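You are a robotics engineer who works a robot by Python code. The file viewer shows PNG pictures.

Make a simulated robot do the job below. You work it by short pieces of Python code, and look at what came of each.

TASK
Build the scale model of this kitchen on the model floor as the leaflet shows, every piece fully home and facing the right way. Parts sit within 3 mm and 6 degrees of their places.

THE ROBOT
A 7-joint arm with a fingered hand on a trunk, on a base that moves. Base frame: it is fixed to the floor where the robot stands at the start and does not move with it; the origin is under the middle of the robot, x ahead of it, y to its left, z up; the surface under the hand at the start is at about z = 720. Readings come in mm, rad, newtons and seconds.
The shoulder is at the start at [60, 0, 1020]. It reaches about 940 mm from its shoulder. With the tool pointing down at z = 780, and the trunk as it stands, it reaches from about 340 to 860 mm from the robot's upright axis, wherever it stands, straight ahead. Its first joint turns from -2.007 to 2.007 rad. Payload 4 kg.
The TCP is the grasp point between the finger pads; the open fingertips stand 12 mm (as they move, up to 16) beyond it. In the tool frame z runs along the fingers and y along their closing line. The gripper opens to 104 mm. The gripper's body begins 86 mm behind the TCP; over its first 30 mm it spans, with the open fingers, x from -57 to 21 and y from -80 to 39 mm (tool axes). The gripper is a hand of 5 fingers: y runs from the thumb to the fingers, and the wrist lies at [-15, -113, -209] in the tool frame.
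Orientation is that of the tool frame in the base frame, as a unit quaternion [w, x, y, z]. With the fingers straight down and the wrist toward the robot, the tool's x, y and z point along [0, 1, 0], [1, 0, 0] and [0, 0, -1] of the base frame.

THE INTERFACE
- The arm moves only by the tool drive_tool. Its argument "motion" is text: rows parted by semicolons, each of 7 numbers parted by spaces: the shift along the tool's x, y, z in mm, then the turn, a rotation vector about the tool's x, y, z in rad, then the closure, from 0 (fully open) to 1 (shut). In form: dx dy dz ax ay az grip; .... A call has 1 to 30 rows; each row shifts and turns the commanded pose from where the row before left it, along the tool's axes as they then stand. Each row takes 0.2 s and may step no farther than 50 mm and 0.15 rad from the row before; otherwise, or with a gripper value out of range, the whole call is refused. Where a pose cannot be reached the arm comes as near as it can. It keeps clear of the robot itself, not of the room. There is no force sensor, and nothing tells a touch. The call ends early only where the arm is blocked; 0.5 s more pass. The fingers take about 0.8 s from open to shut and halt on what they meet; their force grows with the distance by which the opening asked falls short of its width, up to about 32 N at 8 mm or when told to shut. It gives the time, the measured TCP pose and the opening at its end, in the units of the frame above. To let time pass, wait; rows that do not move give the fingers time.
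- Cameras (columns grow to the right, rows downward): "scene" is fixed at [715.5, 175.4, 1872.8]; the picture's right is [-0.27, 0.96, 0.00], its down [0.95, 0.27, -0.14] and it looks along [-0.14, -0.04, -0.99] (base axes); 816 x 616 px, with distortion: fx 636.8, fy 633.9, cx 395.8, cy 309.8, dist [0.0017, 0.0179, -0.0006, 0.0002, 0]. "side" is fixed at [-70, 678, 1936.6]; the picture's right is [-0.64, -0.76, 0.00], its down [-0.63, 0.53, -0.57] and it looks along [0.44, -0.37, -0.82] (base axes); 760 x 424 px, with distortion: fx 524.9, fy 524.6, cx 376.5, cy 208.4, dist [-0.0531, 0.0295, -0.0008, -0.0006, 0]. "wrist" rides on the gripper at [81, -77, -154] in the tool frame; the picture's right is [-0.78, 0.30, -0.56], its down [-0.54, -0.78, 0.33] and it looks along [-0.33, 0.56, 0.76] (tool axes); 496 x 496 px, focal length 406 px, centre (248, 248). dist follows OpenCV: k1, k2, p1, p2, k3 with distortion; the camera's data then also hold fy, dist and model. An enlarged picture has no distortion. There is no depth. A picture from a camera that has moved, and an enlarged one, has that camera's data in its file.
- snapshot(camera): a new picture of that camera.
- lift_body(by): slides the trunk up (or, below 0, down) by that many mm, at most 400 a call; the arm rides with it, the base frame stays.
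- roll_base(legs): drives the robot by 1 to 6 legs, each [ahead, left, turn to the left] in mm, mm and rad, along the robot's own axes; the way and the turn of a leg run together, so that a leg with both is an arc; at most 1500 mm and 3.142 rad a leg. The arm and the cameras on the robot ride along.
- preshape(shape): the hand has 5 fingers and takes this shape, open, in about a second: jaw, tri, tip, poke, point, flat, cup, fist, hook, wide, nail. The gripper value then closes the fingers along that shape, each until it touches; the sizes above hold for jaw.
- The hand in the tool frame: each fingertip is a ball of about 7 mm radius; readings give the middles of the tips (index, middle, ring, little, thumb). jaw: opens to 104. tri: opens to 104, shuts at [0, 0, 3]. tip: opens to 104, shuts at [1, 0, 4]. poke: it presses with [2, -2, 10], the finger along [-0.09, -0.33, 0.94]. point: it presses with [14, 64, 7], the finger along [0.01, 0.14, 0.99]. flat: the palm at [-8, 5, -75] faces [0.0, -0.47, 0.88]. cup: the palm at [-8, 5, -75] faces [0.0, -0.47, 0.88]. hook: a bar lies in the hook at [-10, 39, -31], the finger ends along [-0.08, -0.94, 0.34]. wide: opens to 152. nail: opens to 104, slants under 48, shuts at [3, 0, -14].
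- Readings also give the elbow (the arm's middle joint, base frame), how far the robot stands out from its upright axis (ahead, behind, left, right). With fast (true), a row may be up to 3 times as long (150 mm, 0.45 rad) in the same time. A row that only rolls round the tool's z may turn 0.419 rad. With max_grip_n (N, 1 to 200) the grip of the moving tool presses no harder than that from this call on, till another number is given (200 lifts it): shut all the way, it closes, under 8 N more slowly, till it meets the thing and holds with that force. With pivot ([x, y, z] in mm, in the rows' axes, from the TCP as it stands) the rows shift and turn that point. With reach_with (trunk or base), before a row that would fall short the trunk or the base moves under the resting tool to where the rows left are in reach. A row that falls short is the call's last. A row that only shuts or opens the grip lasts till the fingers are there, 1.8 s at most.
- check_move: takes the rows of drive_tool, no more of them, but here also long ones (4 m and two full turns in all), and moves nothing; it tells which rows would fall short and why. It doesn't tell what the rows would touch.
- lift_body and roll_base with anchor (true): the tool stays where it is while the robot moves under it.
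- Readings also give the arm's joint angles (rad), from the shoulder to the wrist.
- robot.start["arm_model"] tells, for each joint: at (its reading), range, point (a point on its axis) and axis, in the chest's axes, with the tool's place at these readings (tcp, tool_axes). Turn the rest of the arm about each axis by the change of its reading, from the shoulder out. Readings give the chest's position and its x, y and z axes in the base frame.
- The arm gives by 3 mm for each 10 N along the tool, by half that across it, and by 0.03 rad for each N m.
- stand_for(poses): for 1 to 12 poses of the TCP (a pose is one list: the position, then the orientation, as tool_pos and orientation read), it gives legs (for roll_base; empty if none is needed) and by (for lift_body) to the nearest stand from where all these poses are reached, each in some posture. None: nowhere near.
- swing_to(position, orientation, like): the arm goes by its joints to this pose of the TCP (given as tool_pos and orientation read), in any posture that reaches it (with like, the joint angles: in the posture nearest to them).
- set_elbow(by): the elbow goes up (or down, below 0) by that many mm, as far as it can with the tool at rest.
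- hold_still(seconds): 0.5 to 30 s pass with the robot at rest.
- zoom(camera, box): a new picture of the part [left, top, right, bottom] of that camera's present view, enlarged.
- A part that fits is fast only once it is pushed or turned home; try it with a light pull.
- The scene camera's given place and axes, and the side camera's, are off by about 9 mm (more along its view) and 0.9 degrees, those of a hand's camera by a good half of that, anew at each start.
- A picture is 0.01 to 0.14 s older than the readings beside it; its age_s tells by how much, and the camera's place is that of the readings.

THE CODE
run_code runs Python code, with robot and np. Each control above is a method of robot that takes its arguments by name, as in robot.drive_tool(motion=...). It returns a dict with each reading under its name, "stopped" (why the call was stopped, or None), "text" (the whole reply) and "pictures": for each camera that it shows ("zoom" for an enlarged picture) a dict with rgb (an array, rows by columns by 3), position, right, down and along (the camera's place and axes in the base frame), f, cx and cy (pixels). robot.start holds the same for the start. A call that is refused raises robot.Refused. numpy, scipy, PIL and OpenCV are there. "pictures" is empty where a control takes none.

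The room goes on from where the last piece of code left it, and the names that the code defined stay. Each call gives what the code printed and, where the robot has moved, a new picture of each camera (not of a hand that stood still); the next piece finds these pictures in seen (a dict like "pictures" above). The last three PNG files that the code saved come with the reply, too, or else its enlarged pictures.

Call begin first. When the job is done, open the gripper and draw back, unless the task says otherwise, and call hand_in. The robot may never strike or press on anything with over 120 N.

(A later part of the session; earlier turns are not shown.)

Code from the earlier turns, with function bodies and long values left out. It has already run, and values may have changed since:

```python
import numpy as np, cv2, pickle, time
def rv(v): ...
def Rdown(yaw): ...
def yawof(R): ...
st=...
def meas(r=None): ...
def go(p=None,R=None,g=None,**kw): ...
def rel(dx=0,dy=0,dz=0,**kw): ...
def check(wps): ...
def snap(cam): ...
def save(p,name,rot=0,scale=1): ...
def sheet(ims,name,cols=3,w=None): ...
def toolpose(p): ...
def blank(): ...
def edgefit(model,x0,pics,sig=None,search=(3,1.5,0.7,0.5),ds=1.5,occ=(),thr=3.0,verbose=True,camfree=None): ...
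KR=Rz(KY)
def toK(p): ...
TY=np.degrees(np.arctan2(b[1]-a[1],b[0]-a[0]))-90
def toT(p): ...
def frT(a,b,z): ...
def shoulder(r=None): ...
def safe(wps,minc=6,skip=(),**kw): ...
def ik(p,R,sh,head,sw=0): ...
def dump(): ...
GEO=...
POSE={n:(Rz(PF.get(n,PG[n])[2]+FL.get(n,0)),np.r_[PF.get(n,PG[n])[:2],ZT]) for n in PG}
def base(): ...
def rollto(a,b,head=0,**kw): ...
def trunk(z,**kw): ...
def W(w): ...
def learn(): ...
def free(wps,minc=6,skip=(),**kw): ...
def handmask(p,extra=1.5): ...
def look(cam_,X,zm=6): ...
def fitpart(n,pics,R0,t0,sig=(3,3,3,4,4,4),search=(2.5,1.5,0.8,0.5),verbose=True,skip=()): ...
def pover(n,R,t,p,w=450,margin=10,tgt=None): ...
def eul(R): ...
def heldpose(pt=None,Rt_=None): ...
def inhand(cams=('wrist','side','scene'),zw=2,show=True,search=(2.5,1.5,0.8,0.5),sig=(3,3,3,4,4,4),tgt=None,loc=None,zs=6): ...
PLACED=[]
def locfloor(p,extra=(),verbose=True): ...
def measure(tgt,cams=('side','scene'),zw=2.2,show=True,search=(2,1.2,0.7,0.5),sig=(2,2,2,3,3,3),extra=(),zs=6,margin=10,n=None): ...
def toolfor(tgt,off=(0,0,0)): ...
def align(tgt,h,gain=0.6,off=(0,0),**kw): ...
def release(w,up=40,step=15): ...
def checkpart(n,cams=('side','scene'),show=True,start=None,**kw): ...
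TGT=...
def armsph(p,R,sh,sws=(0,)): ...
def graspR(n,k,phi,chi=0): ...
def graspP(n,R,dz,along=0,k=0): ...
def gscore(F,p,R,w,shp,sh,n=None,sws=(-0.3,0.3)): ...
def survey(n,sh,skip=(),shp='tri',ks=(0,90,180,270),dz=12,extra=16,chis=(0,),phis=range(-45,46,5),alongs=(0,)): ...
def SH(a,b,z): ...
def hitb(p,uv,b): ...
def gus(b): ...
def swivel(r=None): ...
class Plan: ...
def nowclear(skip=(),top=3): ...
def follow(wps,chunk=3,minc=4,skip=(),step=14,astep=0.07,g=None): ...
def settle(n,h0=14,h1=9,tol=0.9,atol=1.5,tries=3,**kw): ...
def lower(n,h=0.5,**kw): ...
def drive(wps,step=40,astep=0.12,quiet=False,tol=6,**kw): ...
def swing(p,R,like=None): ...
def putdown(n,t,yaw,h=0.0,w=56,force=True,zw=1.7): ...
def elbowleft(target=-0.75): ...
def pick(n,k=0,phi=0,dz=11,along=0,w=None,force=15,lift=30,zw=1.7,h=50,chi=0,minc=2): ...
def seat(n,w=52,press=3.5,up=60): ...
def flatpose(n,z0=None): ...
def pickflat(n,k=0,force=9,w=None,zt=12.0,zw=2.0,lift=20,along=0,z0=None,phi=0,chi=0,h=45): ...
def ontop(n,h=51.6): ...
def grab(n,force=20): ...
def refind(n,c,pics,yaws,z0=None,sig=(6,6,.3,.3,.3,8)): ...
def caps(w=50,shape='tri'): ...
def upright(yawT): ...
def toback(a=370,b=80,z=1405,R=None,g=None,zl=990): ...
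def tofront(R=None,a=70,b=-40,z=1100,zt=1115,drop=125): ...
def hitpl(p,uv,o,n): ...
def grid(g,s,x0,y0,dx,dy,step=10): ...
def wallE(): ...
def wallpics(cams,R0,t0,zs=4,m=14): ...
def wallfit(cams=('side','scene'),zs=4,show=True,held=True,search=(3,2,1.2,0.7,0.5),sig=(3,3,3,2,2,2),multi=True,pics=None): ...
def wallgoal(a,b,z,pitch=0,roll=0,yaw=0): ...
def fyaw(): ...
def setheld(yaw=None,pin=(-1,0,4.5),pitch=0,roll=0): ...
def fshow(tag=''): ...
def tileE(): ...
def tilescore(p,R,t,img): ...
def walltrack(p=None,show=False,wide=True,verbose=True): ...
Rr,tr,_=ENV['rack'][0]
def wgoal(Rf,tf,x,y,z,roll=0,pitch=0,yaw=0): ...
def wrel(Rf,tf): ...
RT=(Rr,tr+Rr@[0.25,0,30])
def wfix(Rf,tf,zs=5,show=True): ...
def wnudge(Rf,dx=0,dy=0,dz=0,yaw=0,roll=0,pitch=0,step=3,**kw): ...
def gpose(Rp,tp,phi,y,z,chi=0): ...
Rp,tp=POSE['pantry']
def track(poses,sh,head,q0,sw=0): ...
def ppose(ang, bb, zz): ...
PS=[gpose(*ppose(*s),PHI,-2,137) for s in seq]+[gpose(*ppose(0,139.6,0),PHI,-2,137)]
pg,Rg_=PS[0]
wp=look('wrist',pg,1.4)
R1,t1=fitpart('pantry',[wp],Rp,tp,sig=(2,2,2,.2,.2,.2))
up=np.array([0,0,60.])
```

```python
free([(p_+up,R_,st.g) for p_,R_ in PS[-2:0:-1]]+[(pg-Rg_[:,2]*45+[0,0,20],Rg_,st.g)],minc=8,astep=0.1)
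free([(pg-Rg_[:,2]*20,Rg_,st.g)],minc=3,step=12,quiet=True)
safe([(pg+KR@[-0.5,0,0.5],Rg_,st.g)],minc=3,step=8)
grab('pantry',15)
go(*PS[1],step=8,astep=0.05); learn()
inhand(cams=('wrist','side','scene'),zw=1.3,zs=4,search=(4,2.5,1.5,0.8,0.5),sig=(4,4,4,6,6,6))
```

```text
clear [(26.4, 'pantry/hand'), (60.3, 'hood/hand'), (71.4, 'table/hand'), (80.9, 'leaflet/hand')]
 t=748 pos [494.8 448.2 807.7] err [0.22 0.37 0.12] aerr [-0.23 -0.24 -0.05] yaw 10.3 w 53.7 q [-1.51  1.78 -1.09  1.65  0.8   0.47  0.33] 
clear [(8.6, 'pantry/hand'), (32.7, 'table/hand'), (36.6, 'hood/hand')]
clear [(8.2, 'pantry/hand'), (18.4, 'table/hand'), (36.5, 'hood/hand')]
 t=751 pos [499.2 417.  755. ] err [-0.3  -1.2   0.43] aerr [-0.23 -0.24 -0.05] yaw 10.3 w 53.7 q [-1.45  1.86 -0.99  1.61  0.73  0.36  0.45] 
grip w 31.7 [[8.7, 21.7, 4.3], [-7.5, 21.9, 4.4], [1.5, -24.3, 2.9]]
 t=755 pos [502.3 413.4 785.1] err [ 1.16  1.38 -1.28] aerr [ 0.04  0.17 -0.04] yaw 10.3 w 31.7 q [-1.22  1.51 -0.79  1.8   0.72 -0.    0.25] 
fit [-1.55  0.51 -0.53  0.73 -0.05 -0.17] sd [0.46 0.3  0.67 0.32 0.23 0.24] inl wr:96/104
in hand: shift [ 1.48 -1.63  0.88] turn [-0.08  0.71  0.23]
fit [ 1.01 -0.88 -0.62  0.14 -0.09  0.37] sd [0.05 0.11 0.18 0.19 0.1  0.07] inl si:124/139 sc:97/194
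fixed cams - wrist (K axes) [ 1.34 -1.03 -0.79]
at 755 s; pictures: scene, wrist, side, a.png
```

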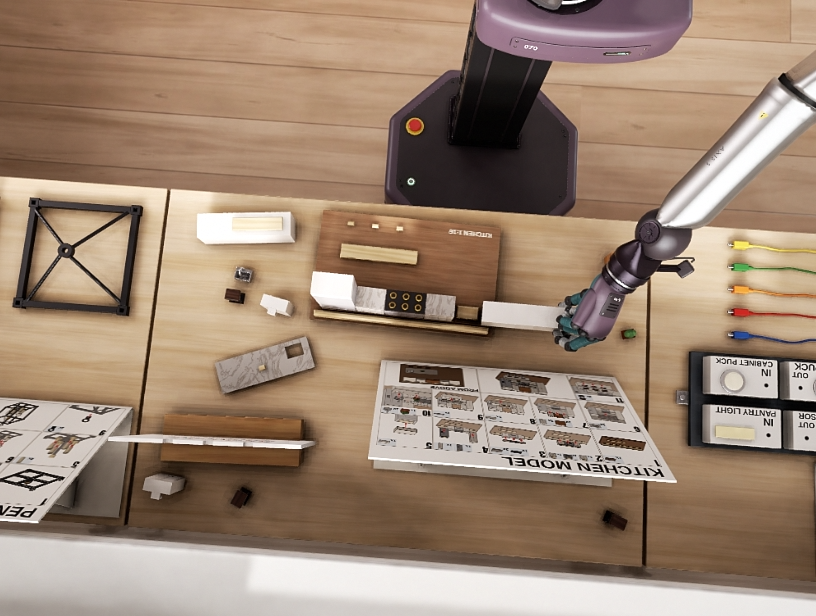

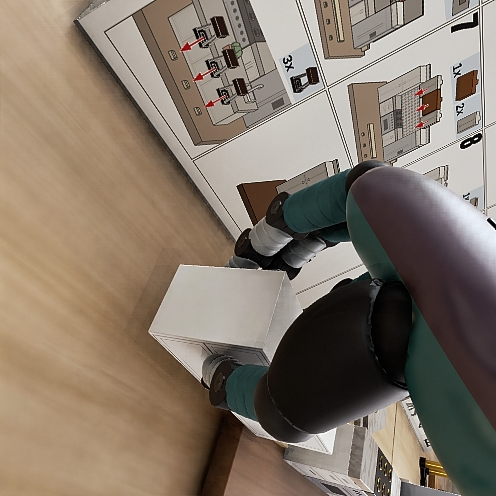

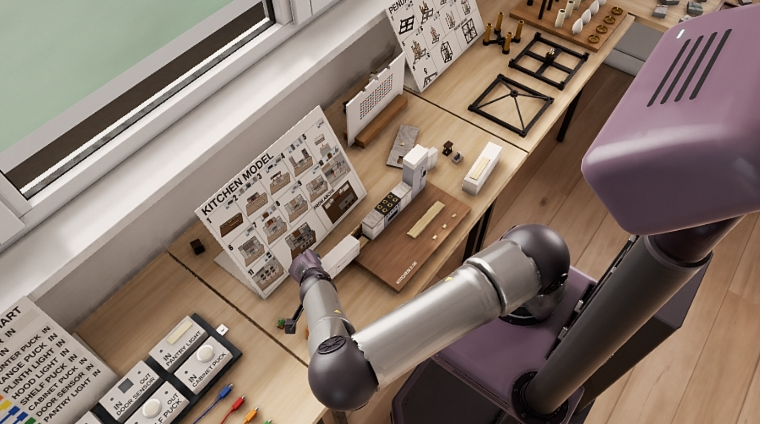

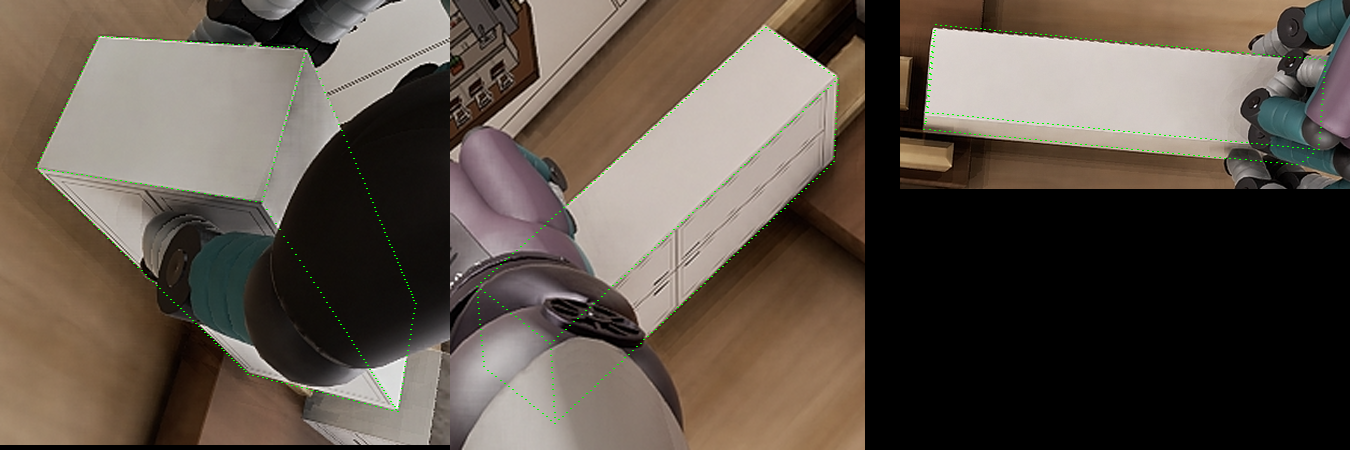

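```python
def pgoal(ang,bb,zz,a=-4):
    R,t=ppose(ang,bb,zz); return toolfor((R,t+KR@[a,0,0]))
drive([pgoal(*s)+(1.0,) for s in [(70,139,4),(55,143,5),(40,148,6)]],step=10,astep=0.06); learn()
inhand(cams=('wrist',),zw=1.3,show=False,search=(4,2.5,1.5,0.8,0.5),sig=(4,4,4,6,6,6))
drive([pgoal(*s)+(1.0,) for s in [(25,154,10),(12,158,15),(0,160,18)]],step=10,astep=0.06); learn()
inhand(cams=('wrist','side','scene'),zw=1.3,zs=4,search=(4,2.5,1.5,0.8,0.5),sig=(4,4,4,6,6,6))
print(toK(POSE['pantry'][1]),eul(KR.T@POSE['pantry'][0]))
```

```text
t=758 pos [508.5 352.9 870.6] err [-0.01  1.5   0.62] aerr [-0.1  -0.13 -0.04] yaw 10.4 w 31.7 q [ 0.1   0.9  -0.    2.13 -0.45 -0.6   0.49] 
fit [-0.69  3.95 -3.57  4.82  1.3   0.45] sd [0.31 0.34 0.57 0.33 0.12 0.26] inl wr:109/115
in hand: shift [ 7.03 -0.06  9.8 ] turn [ 0.5   4.97 -0.3 ]
 t=761 pos [523.3 267.8 893. ] err [-0.19 -1.08 -1.13] aerr [-0.27 -0.22  0.15] yaw 9.8 w 31.7 q [ 0.76  1.1   0.15  1.88 -1.55 -0.89  1.29] 
fit [ 2.67 -0.6  -1.71 -1.43 -1.69  0.4 ] sd [0.36 0.56 0.4  0.32 0.21 0.22] inl wr:92/105
in hand: shift [-3.41  4.44 -1.47] turn [-0.6  -1.69 -1.35]
fit [-0.38 -1.35  0.65 -0.01 -0.21  0.1 ] sd [0.09 0.1  0.16 0.08 0.07 0.15] inl si:114/262 sc:89/175
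fixed cams - wrist (K axes) [-0.35 -1.32  0.66]
[  0.56 129.96  16.04] [-1.81 -1.53  0.47]
at 761 s; pictures: scene, wrist, side, a.png
```

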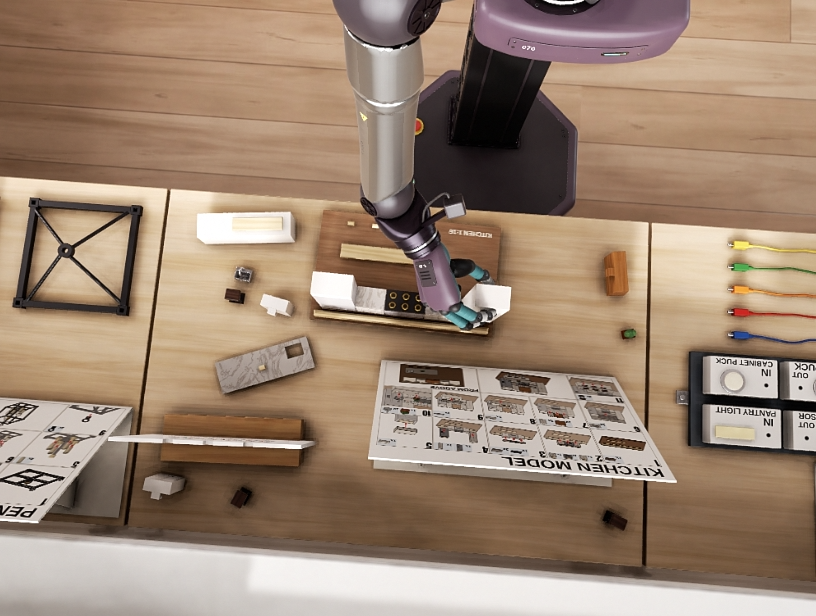

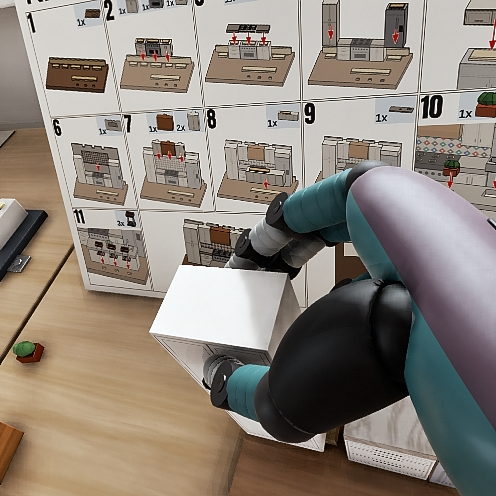

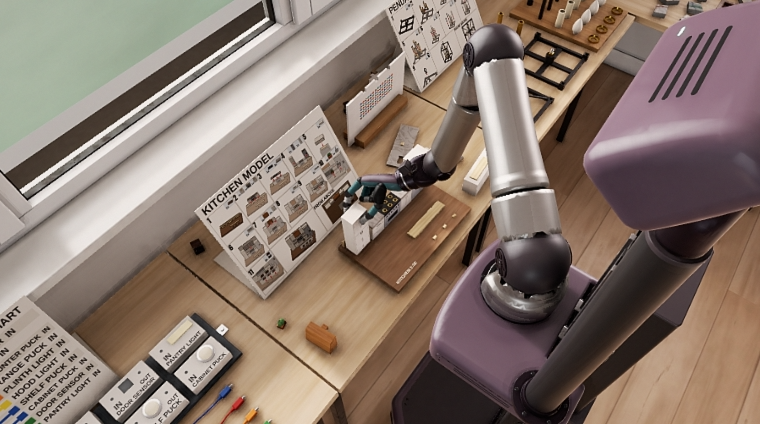

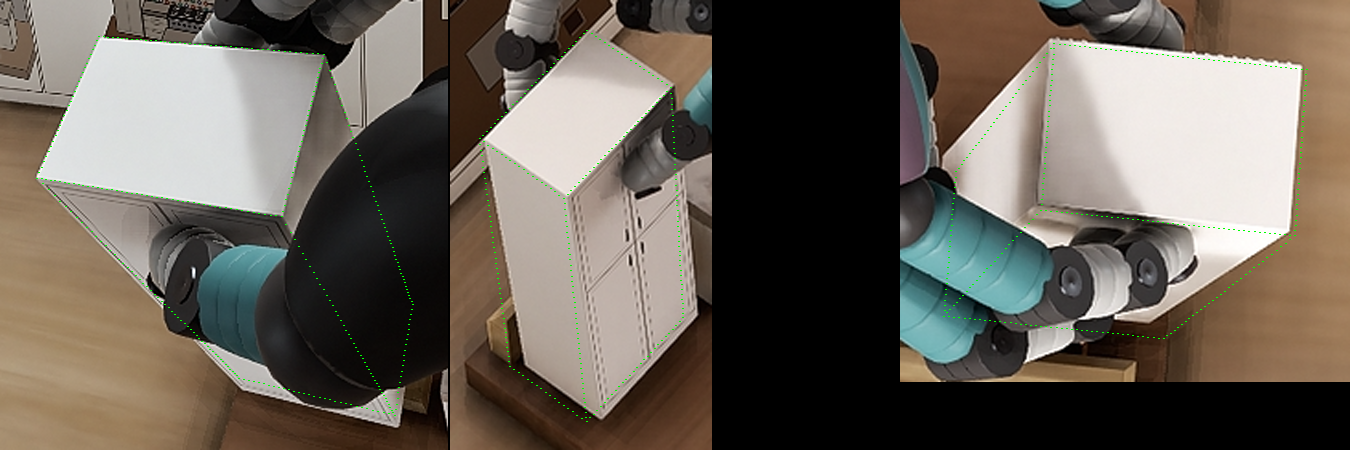

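```python
def multifit(n,pics,R0,t0,piv,starts,sig=(2,2,2,2,2,2),search=(3,2,1.2,0.7,0.5)):
    best=None; piv=np.array(piv,float)
    for s_ in starts:
        Ra=R0@rv(np.radians(s_)); ta=t0+R0@piv-Ra@piv
        R,t=fitpart(n,pics,Ra,ta,sig=sig,search=search,verbose=False); sc=float(np.mean([i for i in edgefit.inl]))
        if best is None or sc>best[0]: best=(sc,R,t,np.round(edgefit.inl,2),s_)
    print('best',best[3],best[4]); return best[1],best[2]
G9=[(a_,b_,0) for a_ in(-3,0,3) for b_ in(-3,0,3)]
R_,t_=multifit('pantry',inhand.pics,*POSE['pantry'],(0,0,150),G9)
POSE['pantry']=(R_,t_); pt,Rt_=meas(); st.held=('pantry',Rt_.T@R_,Rt_.T@(t_-pt)); print(toK(t_),eul(KR.T@R_))
sheet([pover('pantry',R_,t_,p_) for p_ in inhand.pics],'a.png')
```

```text
best [0.84 0.54 0.49] (0, 3, 0)
[ -3.82 126.9   17.79] [-2.63 -0.27  0.52]
at 761 s; pictures: a.png
```

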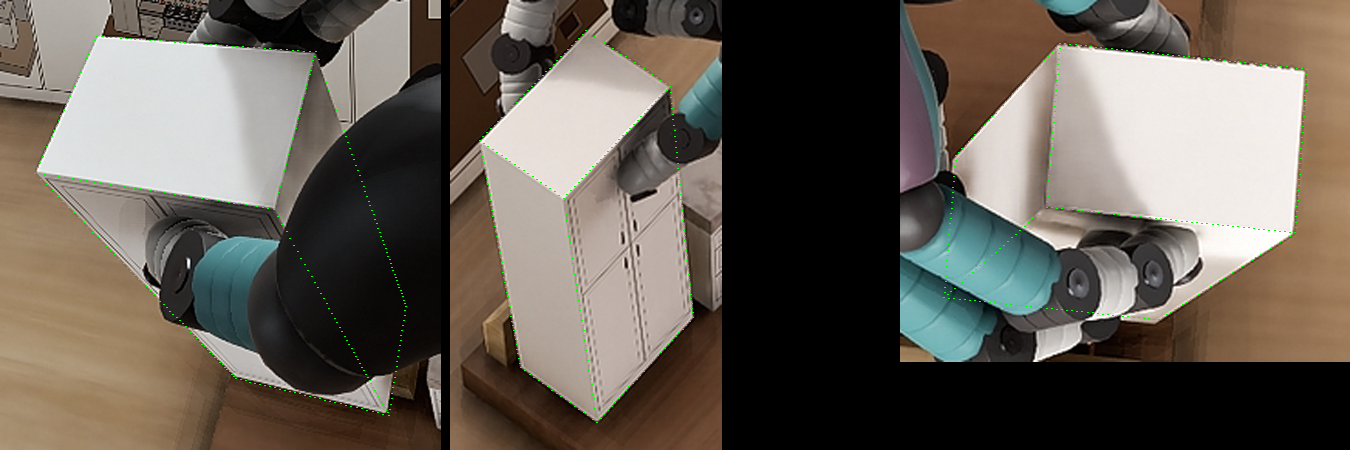

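```python
def measfix(n,tgt=None,zs=5,cams=('side','scene'),starts=[(0,0,0)],piv=None,show=True,sig=(2,2,2,2,2,2),wrist=False,zw=1.4):
    tgt=tgt or TGT[n]; R0,t0=heldpose(); c=t0+R0@[0,0,GEO[n][0][5]/2]; pics=[look(k,c,zs) for k in cams]
    if wrist: pics=[look('wrist',c,zw)]+pics
    R,t=multifit(n,pics,R0,t0,piv if piv is not None else (0,0,GEO[n][0][5]-12),starts,sig=sig)
    pt,Rt_=meas(); POSE[n]=(R,t); st.held=(n,Rt_.T@R,Rt_.T@(t-pt))
    measure.e=(t-tgt[1])@KR; measure.a=eul(R@tgt[0].T)@KR; measure.tool=(pt,Rt_); measure.pics=pics
    print(n,'off',measure.e,'deg',measure.a,'tool-cmd',(pt-st.p)@KR,'w',st.r['gripper_width'])
    if show: sheet([pover(n,R,t,p) for p in pics],'a.png')
p_,R_=toolfor(TGT['pantry'],(0,5,11)); go(p_,R_,step=5,astep=0.02,quiet=True); learn()
G5=[(0,0,0),(2,0,0),(-2,0,0),(0,2,0),(0,-2,0)]
measfix('pantry',starts=G5,show=False)
align(TGT['pantry'],9.5,off=(0,0.5),step=3); measfix('pantry',starts=G5)
```

```text
best [0.82 0.39] (0, 0, 0)
pantry off [-2.27  3.63  8.06] deg [-0.33  1.09 -0.78] tool-cmd [ 0.73  0.93 -1.18] w 30.6
w 30.3 [[9.0, 21.5, 3.7], [-9.9, 21.2, 4.0], [-1.3, -24.1, 3.4]]
best [0.84 0.52] (0, 0, 0)
pantry off [1.74 0.93 8.89] deg [ 0.07 -0.84  0.1 ] tool-cmd [-1.07 -0.22 -0.35] w 30.3
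at 765 s; pictures: scene, wrist, side, a.png
```

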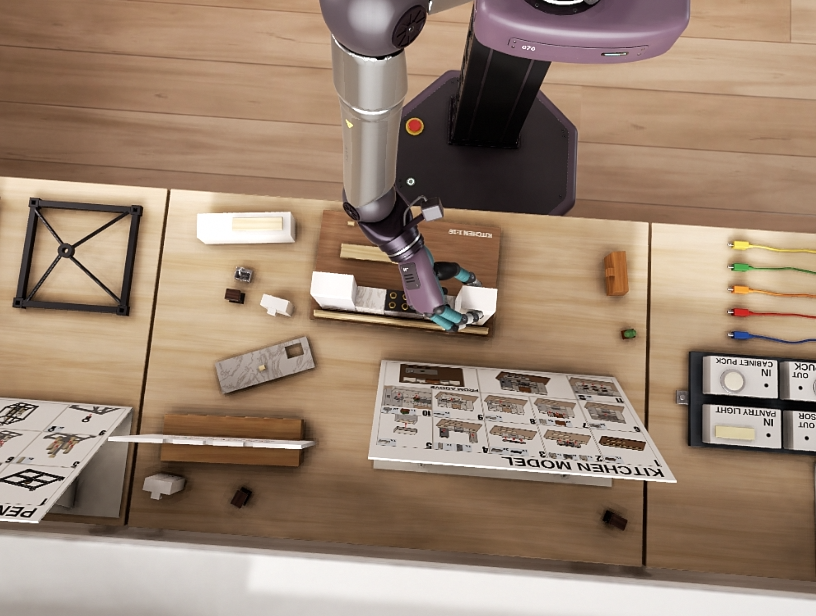

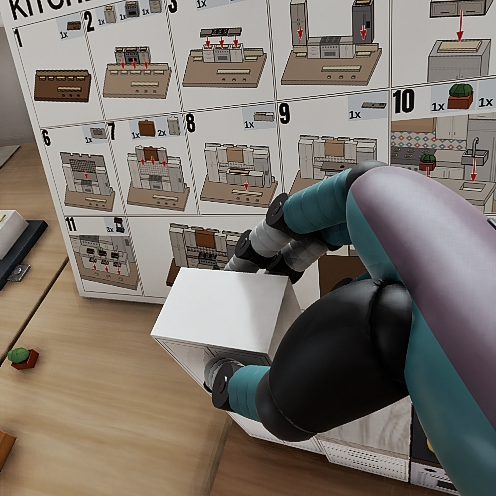

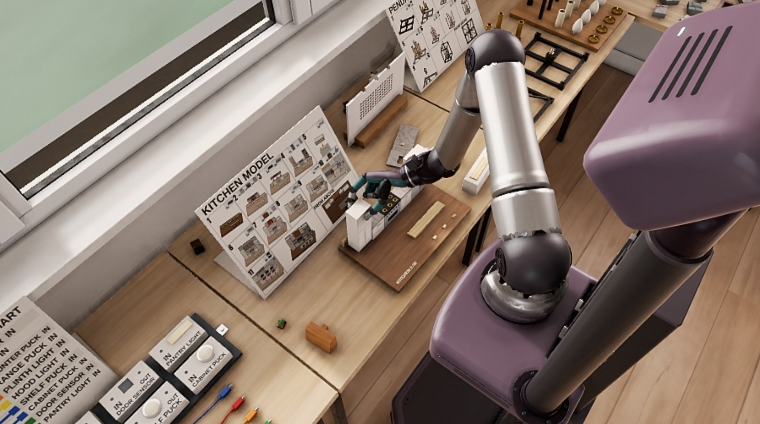

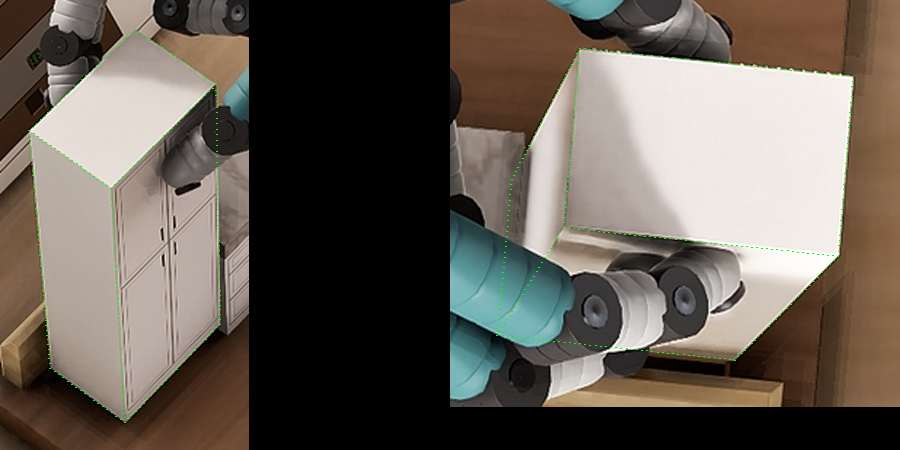

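```python
wnudge(KR,dx=-1.9,dy=-0.7,dz=-1.0,pitch=0.2); measfix('pantry',starts=G5,show=False)
if abs(measure.e[:2]).max()<1.2:
    wnudge(KR,dx=-0.5*measure.e[0],dy=-0.5*measure.e[1],dz=-measure.e[2],step=2); measfix('pantry',starts=G5)
else: blank()
```

```text
best [0.83 0.49] (0, 2, 0)
pantry off [0.56 0.09 7.62] deg [ 0.35 -0.85  0.26] tool-cmd [ 0.12 -1.22 -0.65] w 30.3
best [0.78 0.59] (0, 0, 0)
pantry off [-0.11  0.1   1.64] deg [ 0.47 -0.94  0.25] tool-cmd [-0.51  0.01  1.27] w 30.3
at 766 s; pictures: scene, wrist, side, a.png
```

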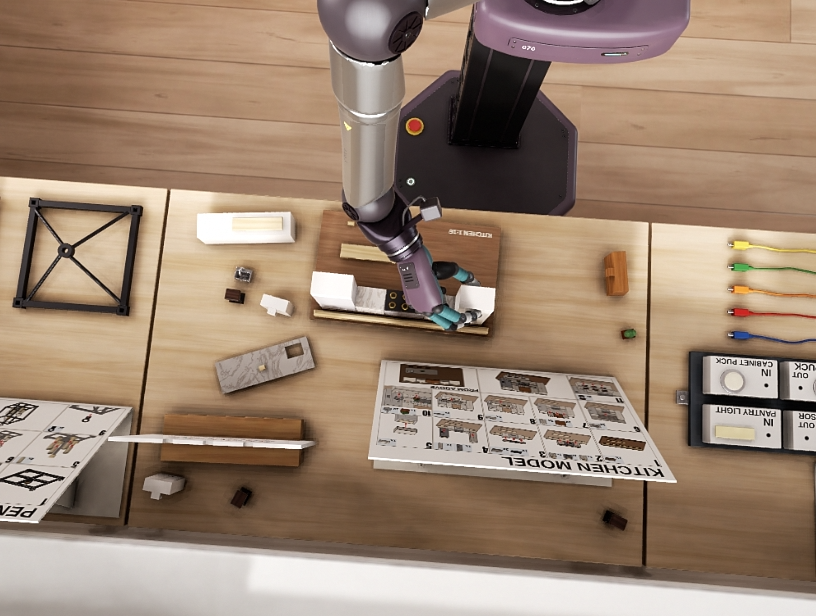

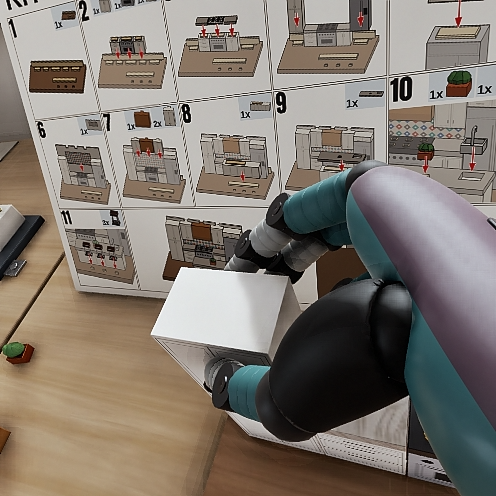

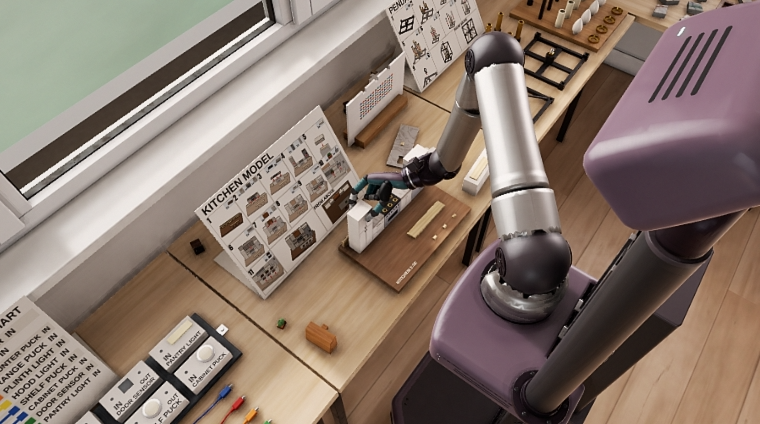

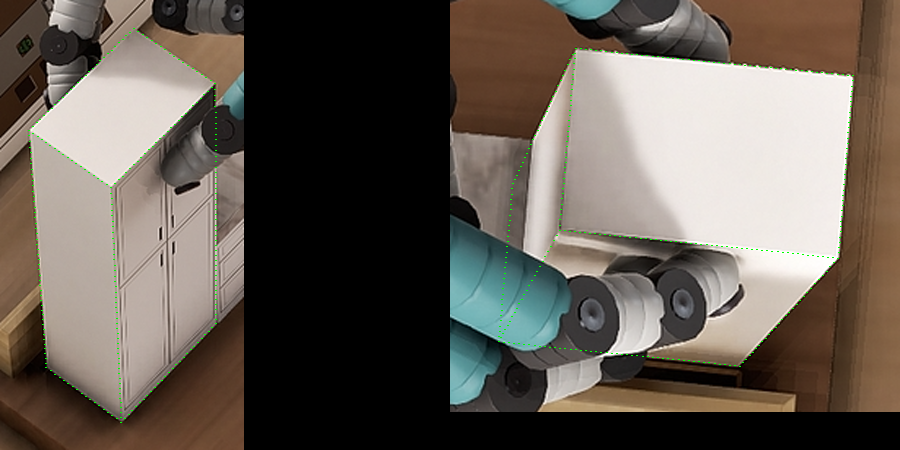

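```python
wnudge(KR,dx=2.0,dy=1.0,dz=-2.5,pitch=0.6,roll=-0.3,step=2); measfix('pantry',starts=G5,show=False)
release(56,0); POSE['pantry']=TGT['pantry']
if 'pantry' not in PLACED: PLACED.append('pantry')
free([(st.p-st.R[:,2]*55+[0,0,10],st.R,st.g)],minc=3,step=12,quiet=True)
free([(st.p+[0,0,40]+KR@[-20,-30,0],st.R,st.g)],minc=10,quiet=True)
checkpart('pantry',sig=(1.5,1.5,1.5,2,2,2))
```

```text
best [0.78 0.44] (0, 2, 0)
pantry off [-0.42  0.17  0.64] deg [-0.08  0.09 -0.07] tool-cmd [-1.16 -0.32  2.57] w 30.4
clear [(9.1, 'pantry/hand'), (58.7, 'ofc/hand'), (60.8, 'ct1/hand'), (63.0, 'cook/hand')]
clear [(31.5, 'pantry/hand'), (58.7, 'ofc/hand'), (73.3, 'fridge/hand')]
fit [-0.15 -0.04  0.58  0.09  0.05 -0.16] sd [0.04 0.05 0.08 0.04 0.03 0.1 ] inl si:227/299 sc:124/268
pantry off [-0.19  0.12  0.58] deg [ 0.09  0.03 -0.16]
pantry T [572.   135.74 738.67] yaw 10.2 tilt 0.1
at 771 s; pictures: scene, wrist, side, a.png
```

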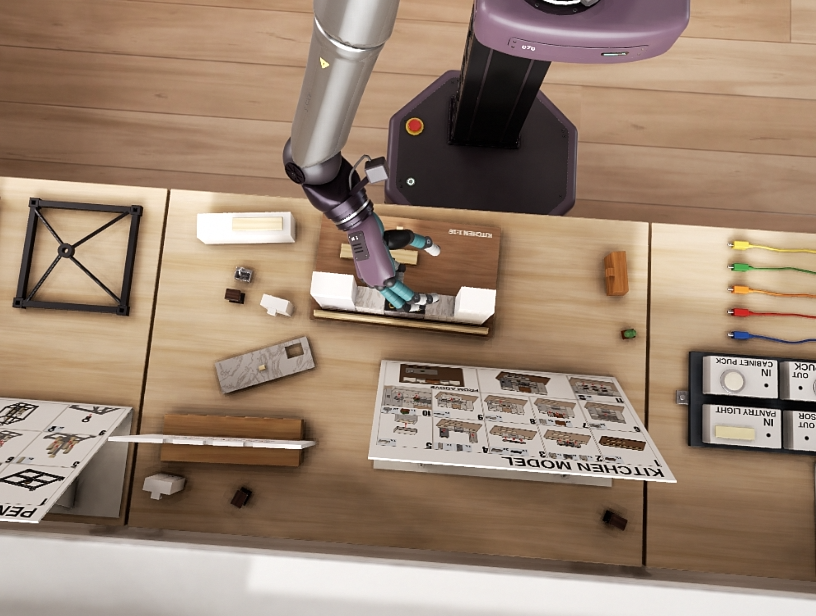

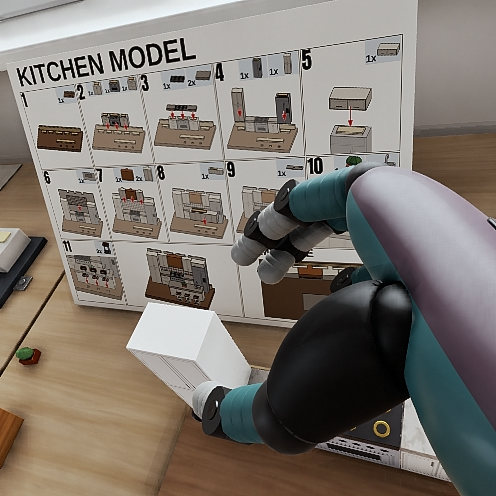

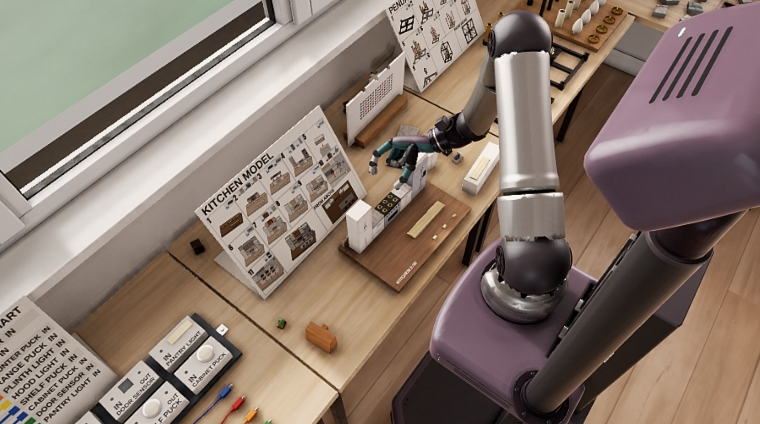

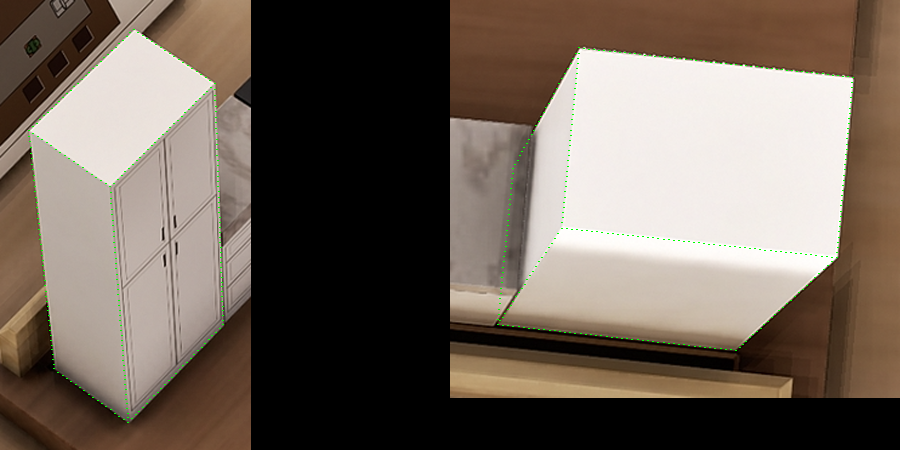

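```python
POSE['pantry']=TGT['pantry']; dump()
free([(frT(540,130,1000),Rdown(TY+60),W(78))],minc=20)
rollto(74,-42); trunk(1128,anchor=True)
R=graspR('ofc',90,0); p=graspP('ofc',R,11,0,90); print(yawof(R),GEO['ofc'])
free([(p+[0,0,70],R,W(82))],minc=10); print(swivel())
blank()
```

```text
clear [(69.1, 'pantry/hand'), (78.5, 'ofc/hand'), (95.4, 'fridge/hand')]
 t=774 pos [ 499.5  243.  1000.3] err [-0.21  0.53  0.3 ] aerr [0.41 0.4  0.05] yaw 72.4 w 78.7 q [ 0.54  0.57  0.09  1.94 -2.25 -0.82  0.94] 
base (array([ 76.3 , -44.75]), np.float64(0.25717397826977617)) tcpT [ 532.8  -113.77 1000.4 ] yawT 60.3
chest [85.0, -28.5, 1129.6] tcp [ 545.9    3.  1001.7]
100.44687372467295 [[-18.0, 18.0, -32.0, 32.0, 0, 20]]
clear [(53.7, 'ofc/hand'), (70.9, 'fridge/hand'), (144.5, 'ct2/hand')]
 t=780 pos [571.3  26.1 952.6] err [ 0.06 -2.12 -2.29] aerr [ 0.22  0.13 -0.23] yaw 100.2 w 82.4 q [ 0.44  0.66  0.1   1.68 -2.52 -1.12  0.89] 
0.05849252928790887
at 780 s; pictures: scene, wrist, side
```

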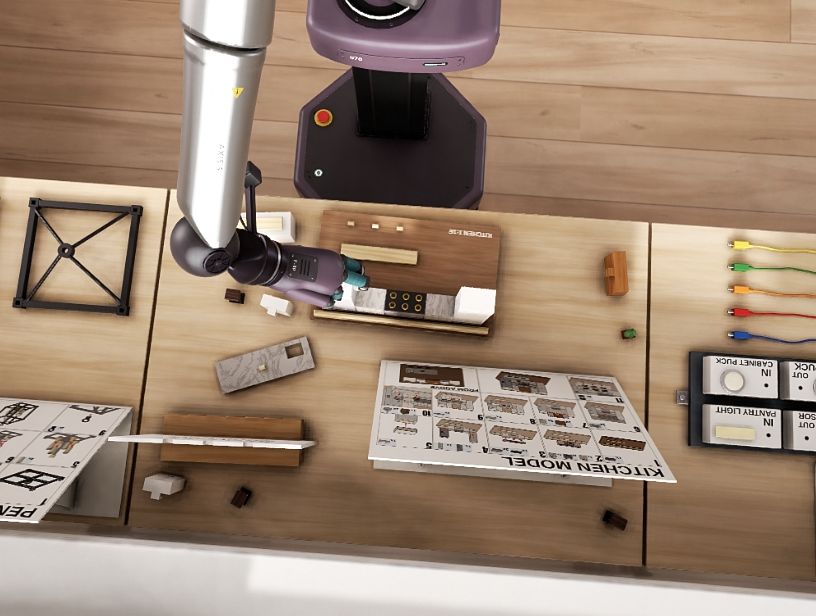

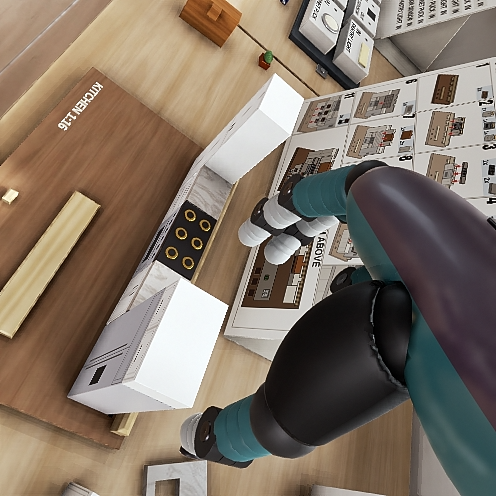

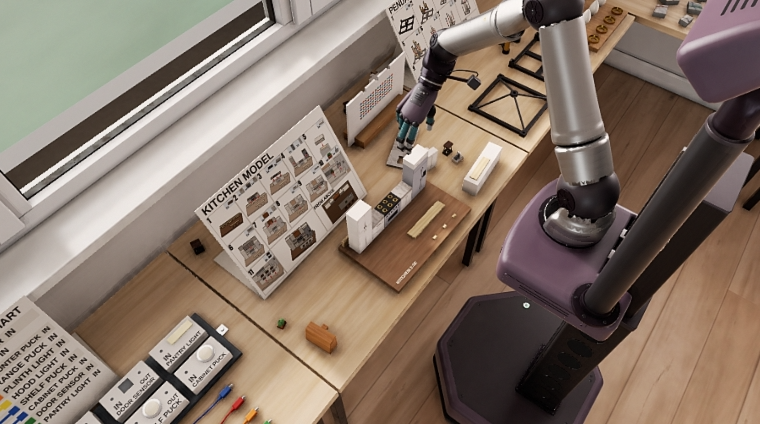

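```python
def center(n,p,R,h=12,zw=1.8,g=None):
    """hover h above a grasp, localise the hand on the model, correct the commanded pose"""
    free([(p+[0,0,h],R,st.g if g is None else g)],minc=1,step=15,quiet=True)
    wide=handmask(snap('wrist')); locfloor(wide); pt,Rt_=toolpose(wide); print('true-cmd',(pt-st.p)@KR,eul(Rt_@st.R.T)); st.p=st.p+0.6*(pt-st.p)
center('ofc',p,R)
safe([(p,R,st.g)],minc=1,step=6)
grab('ofc',12); rel(dz=11,step=4,quiet=True); learn()
measure(TGT['ofc'],zw=2.0)
```

```text
clear [(8.7, 'ofc/hand'), (18.7, 'fridge/hand'), (86.5, 'ct2/hand')]
locfloor [ 0.96 -0.3   0.84 -3.88  0.63  0.26] inl 0.55 of 1096 sd [0.09 0.09 0.17]
true-cmd [-0.58 -1.33 -0.03] [0.03 0.11 0.01]
clear [(8.2, 'ofc/hand'), (10.8, 'fridge/hand'), (74.5, 'ct2/hand')]
 t=782 pos [568.8  29.8 886.3] err [-2.44  1.58  1.41] aerr [-0.36  0.2   0.34] yaw 100.8 w 82.4 q [ 0.44  0.8   0.11  1.68 -2.5  -1.    0.81] 
grip w 58.0 [[8.6, 34.2, 4.3], [-8.7, 35.0, 4.9], [0.1, -40.2, 2.9]]
locfloor [ 0.32 -0.29  0.3  -1.41  0.35  0.67] inl 0.56 of 999 sd [0.1  0.12 0.21]
fit [-1.21 -0.72  1.37  0.46  1.42  0.58] sd [0.06 0.08 0.14 0.21 0.51 0.1 ] inl wr:90/92 si:71/78
ofc off (a,b,z) [ 0.73 -1.72 10.59] deg [0.78 1.31 0.5 ] tool-cmd [-0.09  0.09 -0.3 ]
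at 785 s; pictures: scene, wrist, side, a.png
```

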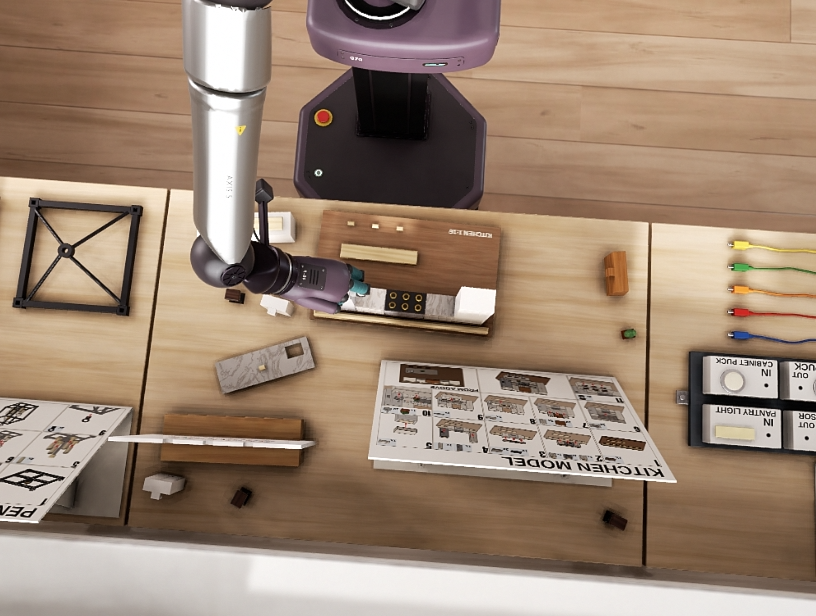

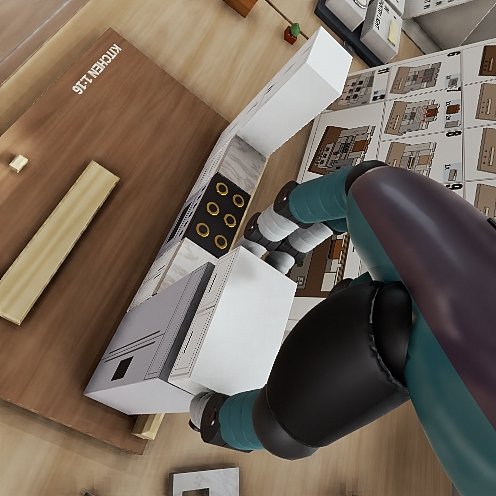

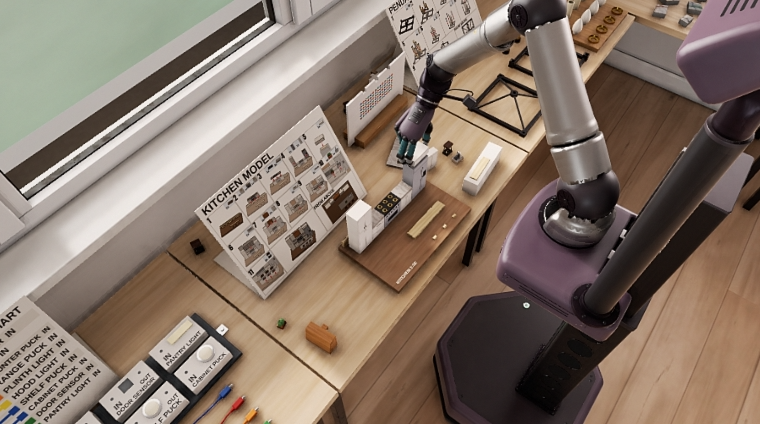

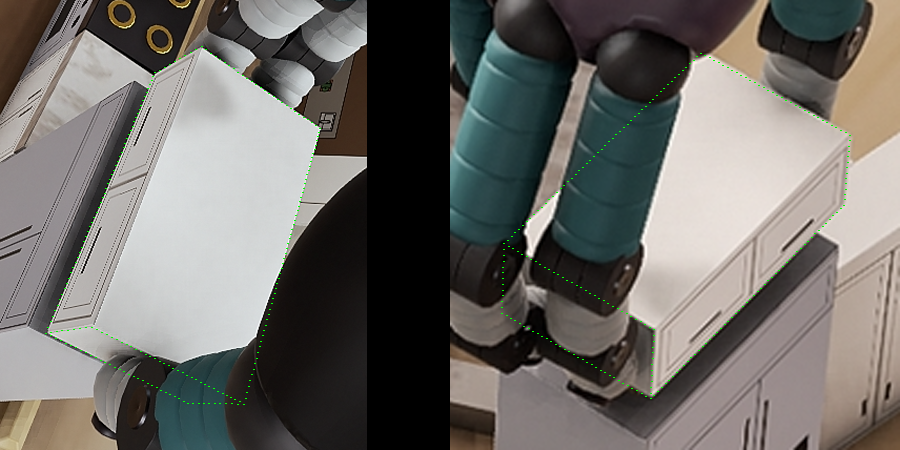

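```python
settle('ofc',h1=7,zw=2.0,show=False)
lower('ofc',h=0,zw=2.0,show=False)
if measure.e[2]<2.2:
    seat('ofc',w=80,press=2.5)
    free([(st.p+np.array([0,0,40.]),st.R,st.g)],minc=2,quiet=True)
    free([(frT(640,-260,1020),Rdown(TY+60),W(40))],minc=10)
    checkpart('ofc',sig=(1.5,1.5,1.5,2,2,2)); POSE['ofc']=TGT['ofc']
    old=POSE['fridge']; checkpart('fridge',show=False,verbose=False); POSE['fridge']=old
else: blank()
```

```text
locfloor [ 0.32 -0.29  0.3  -1.4   0.36  0.67] inl 0.56 of 1001 sd [0.1  0.12 0.21]
fit [-0.03 -0.01  0.    0.03 -0.17 -0.01] sd [0.06 0.08 0.14 0.22 0.54 0.11] inl wr:88/93 si:69/77
ofc off (a,b,z) [ 0.74 -1.73 10.6 ] deg [0.78 1.13 0.49] tool-cmd [-0.09  0.09 -0.29]
w 58.0 [[8.6, 34.2, 4.3], [-8.9, 33.8, 4.2], [0.1, -40.2, 2.9]]
locfloor [-0.07 -0.05  0.61 -1.65 -1.51 -0.69] inl 0.58 of 995 sd [0.1  0.12 0.2 ]
fit [ 0.08  0.06 -0.12  0.04  0.3   0.03] sd [0.06 0.07 0.15 0.22 0.53 0.1 ] inl wr:90/93 si:66/74
ofc off (a,b,z) [ 0.03 -0.66  6.91] deg [ 0.49  0.29 -0.03] tool-cmd [-0.   -0.8   0.04]
locfloor [-0.65  0.34  0.   -2.41 -1.41 -0.24] inl 0.56 of 969 sd [0.12 0.13 0.21]
fit [ 0.23 -0.   -0.13  0.15  0.95  0.18] sd [0.06 0.09 0.16 0.24 0.63 0.11] inl wr:79/84 si:27/73
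ofc off (a,b,z) [-0.47  0.43 -0.03] deg [0.41 0.7  0.15] tool-cmd [-0.59  0.4   0.1 ]
clear [(5.4, 'ofc/hand'), (13.0, 'fridge/hand'), (79.4, 'ct2/hand')]
clear [(48.6, 'ofc/hand'), (66.0, 'fridge/hand'), (138.8, 'ct2/hand'), (158.3, 'pantry/hand')]
clear [(81.1, 'ofc/hand'), (96.7, 'fridge/hand'), (174.1, 'ct2/hand'), (185.6, 'wall/hand')]
 t=793 pos [ 677.4 -118.2 1020.6] err [-3.4  -1.08  0.6 ] aerr [-0.04 -0.23 -0.18] yaw 72.2 w 39.6 q [ 0.59  0.75 -0.04  1.26 -2.43 -1.27  1.21] 
fit [-0.28  0.17  0.83  0.18 -0.63 -0.25] sd [0.04 0.04 0.09 0.17 0.28 0.1 ] inl si:158/188 sc:172/189
ofc off [-0.13  0.23  0.83] deg [ 0.06 -0.65 -0.25]
ofc T [563.94 -94.35 873.23] yaw 10.2 tilt 0.7
fridge off [-0.21 -0.57  0.58] deg [-0.17 -0.04  0.09]
fridge T [564.09 -94.86 738.67] yaw 10.5 tilt 0.2
at 793 s; pictures: scene, wrist, side, a.png
```

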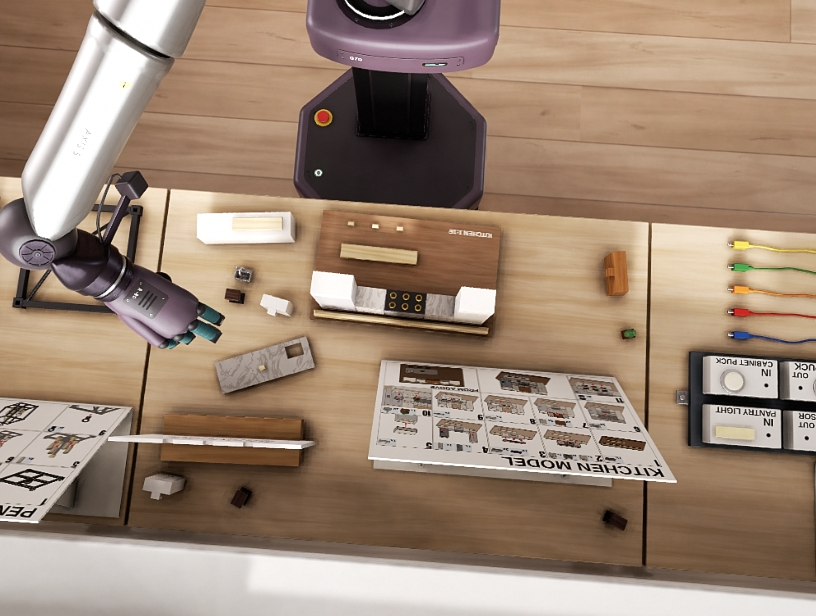

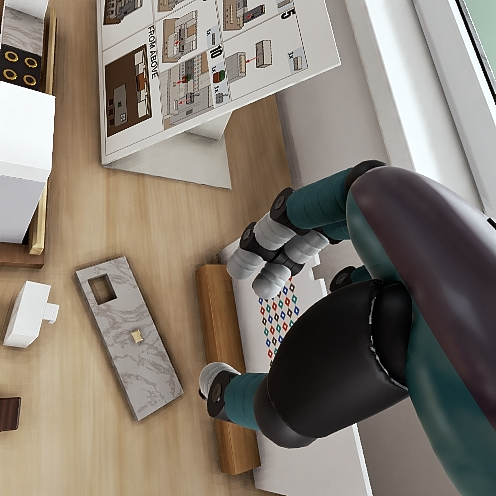

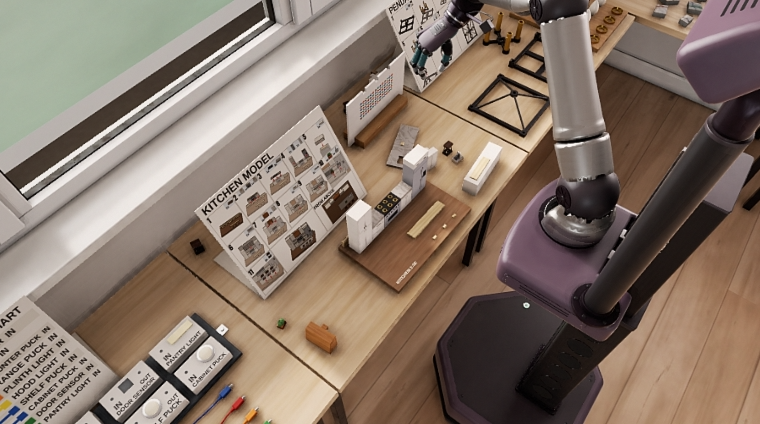

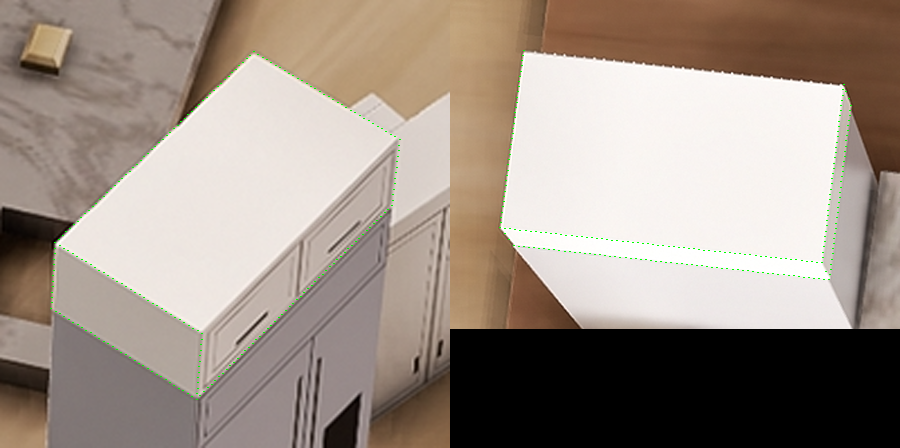

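```python
dump()
R=Rr@Rdown(0)
sol=ik(frT(720,-262,1020),R,shoulder(),base()[1],0); like=[s for s in sol if s[5]>0][0]
swing(frT(720,-262,1020),R,like=like); trunk(965,anchor=True)
pp=wallfit(held=False,show=False); R1,t1=POSE['wall']
pg=graspP('wall',R,23,0,0)
free([(pg+[0,0,70],R,W(36))],minc=10,quiet=True); free([(pg+[0,0,35],R,W(36))],minc=3,step=15,quiet=True)
wp=handmask(snap('wrist')); R2,t2=fitpart('wall',[wp],R1,t1,sig=(3,3,3,.3,.3,.3),search=(4,2.5,1.5,0.8,0.5)); print(t2-t1)
pg=graspP('wall',R,23,0,0)+(t2-t1)*0.6+Rr@[2.5,0,0]
safe([(pg,R,W(36))],minc=-3,step=10,quiet=True)
go(g=W(16),quiet=True); grab('wall',11)
walltrack.x=np.array([0,0,0,0,0,2.]); walltrack(wide=False); wrel(*RT)
wnudge(Rr,dx=2.0,dz=12); walltrack(wide=False); wrel(*RT)
wnudge(Rr,dz=18); walltrack(wide=False); wrel(*RT)
for i in range(3):
    st.r=robot.hold_still(seconds=0.6); walltrack(wide=False)
blank()
```

```text
swing t=798 pos [ 759.9 -101.5 1020.4] err [0.53 0.47 0.4 ] aerr [ 0.    0.   -0.28] yaw 13.8 w 39.6 q [ 0.48  0.68  0.02  1.4   0.55  0.55 -0.89] 
chest [85.5, -28.4, 964.7] tcp [ 760.  -101.5 1019.8]
inl [0.86 0.78]
  K [ 268.37 -276.77  -12.07] deg [ 0.08 -1.78  3.69] T [ 827.08 -262.65  726.02]
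clear [(44.7, 'wall/hand'), (91.3, 'sill/hand'), (121.7, 'room/hand'), (210.2, 'ofc/hand')]
clear [(17.4, 'wall/hand'), (83.5, 'sill/hand'), (113.9, 'room/hand')]
fit [ 0.38  1.32 -0.91 -0.17  0.13 -0.03] sd [0.49 0.42 0.53 0.27 0.28 0.12] inl wr:161/200
[ 0.17  1.06 -0.92]
clear [(4.6, 'wall/hand'), (80.7, 'sill/hand'), (110.7, 'room/hand')]
grip w 1.3 [[8.8, 8.2, 3.3], [-9.5, 7.6, 3.6], [0.0, -9.7, 3.7]]
t 808.2 sc 0.92 inl 0.95 rel [ 0.2 -1.2 -0.2  0.6 -0.8  2. ] K [ 267.4 -275.9  -11.6] [ 0.3 -1.1  3.7]
   ends [array([ -0.8, 117.8, -23.1]), array([ -0.7,   0.8, -23.6]), array([  -0.7, -116.2,  -24. ])] deg [ 0.2 -1.1  0. ]
t 809.7 sc 0.93 inl 0.96 rel [ 0.4 -0.2 -0.4  0.4 -0.7  2.1] K [ 267.9 -275.    -0.7] [ 0.4 -0.1  3.6]
   ends [array([  0.2, 118.6, -12. ]), array([ -0.1,   1.6, -12.7]), array([  -0.4, -115.4,  -13.5])] deg [ 0.4 -0.1 -0.1]
t 811.3 sc 0.93 inl 0.97 rel [ 0.1  0.3 -0.8  0.5 -0.7  2.2] K [ 266.5 -277.    17.2] [0.1 0.4 3.1]
   ends [array([ -0.5, 116.7,   5.4]), array([-1.7, -0.3,  5.2]), array([  -2.9, -117.3,    5.1])] deg [ 0.1  0.4 -0.6]
t 811.9 sc 0.93 inl 0.97 rel [ 0.1  0.3 -0.8  0.5 -0.7  2.1] K [ 266.7 -277.1   17.6] [0.1 0.3 3.2]
t 812.5 sc 0.93 inl 0.96 rel [ 0.1  0.3 -0.8  0.5 -0.7  2.2] K [ 266.7 -277.1   17.4] [0.1 0.4 3.2]
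t 813.1 sc 0.93 inl 0.97 rel [ 0.1  0.3 -0.8  0.5 -0.7  2.2] K [ 266.7 -277.1   17.4] [0.1 0.4 3.2]
at 813 s; pictures: scene, wrist, side
```

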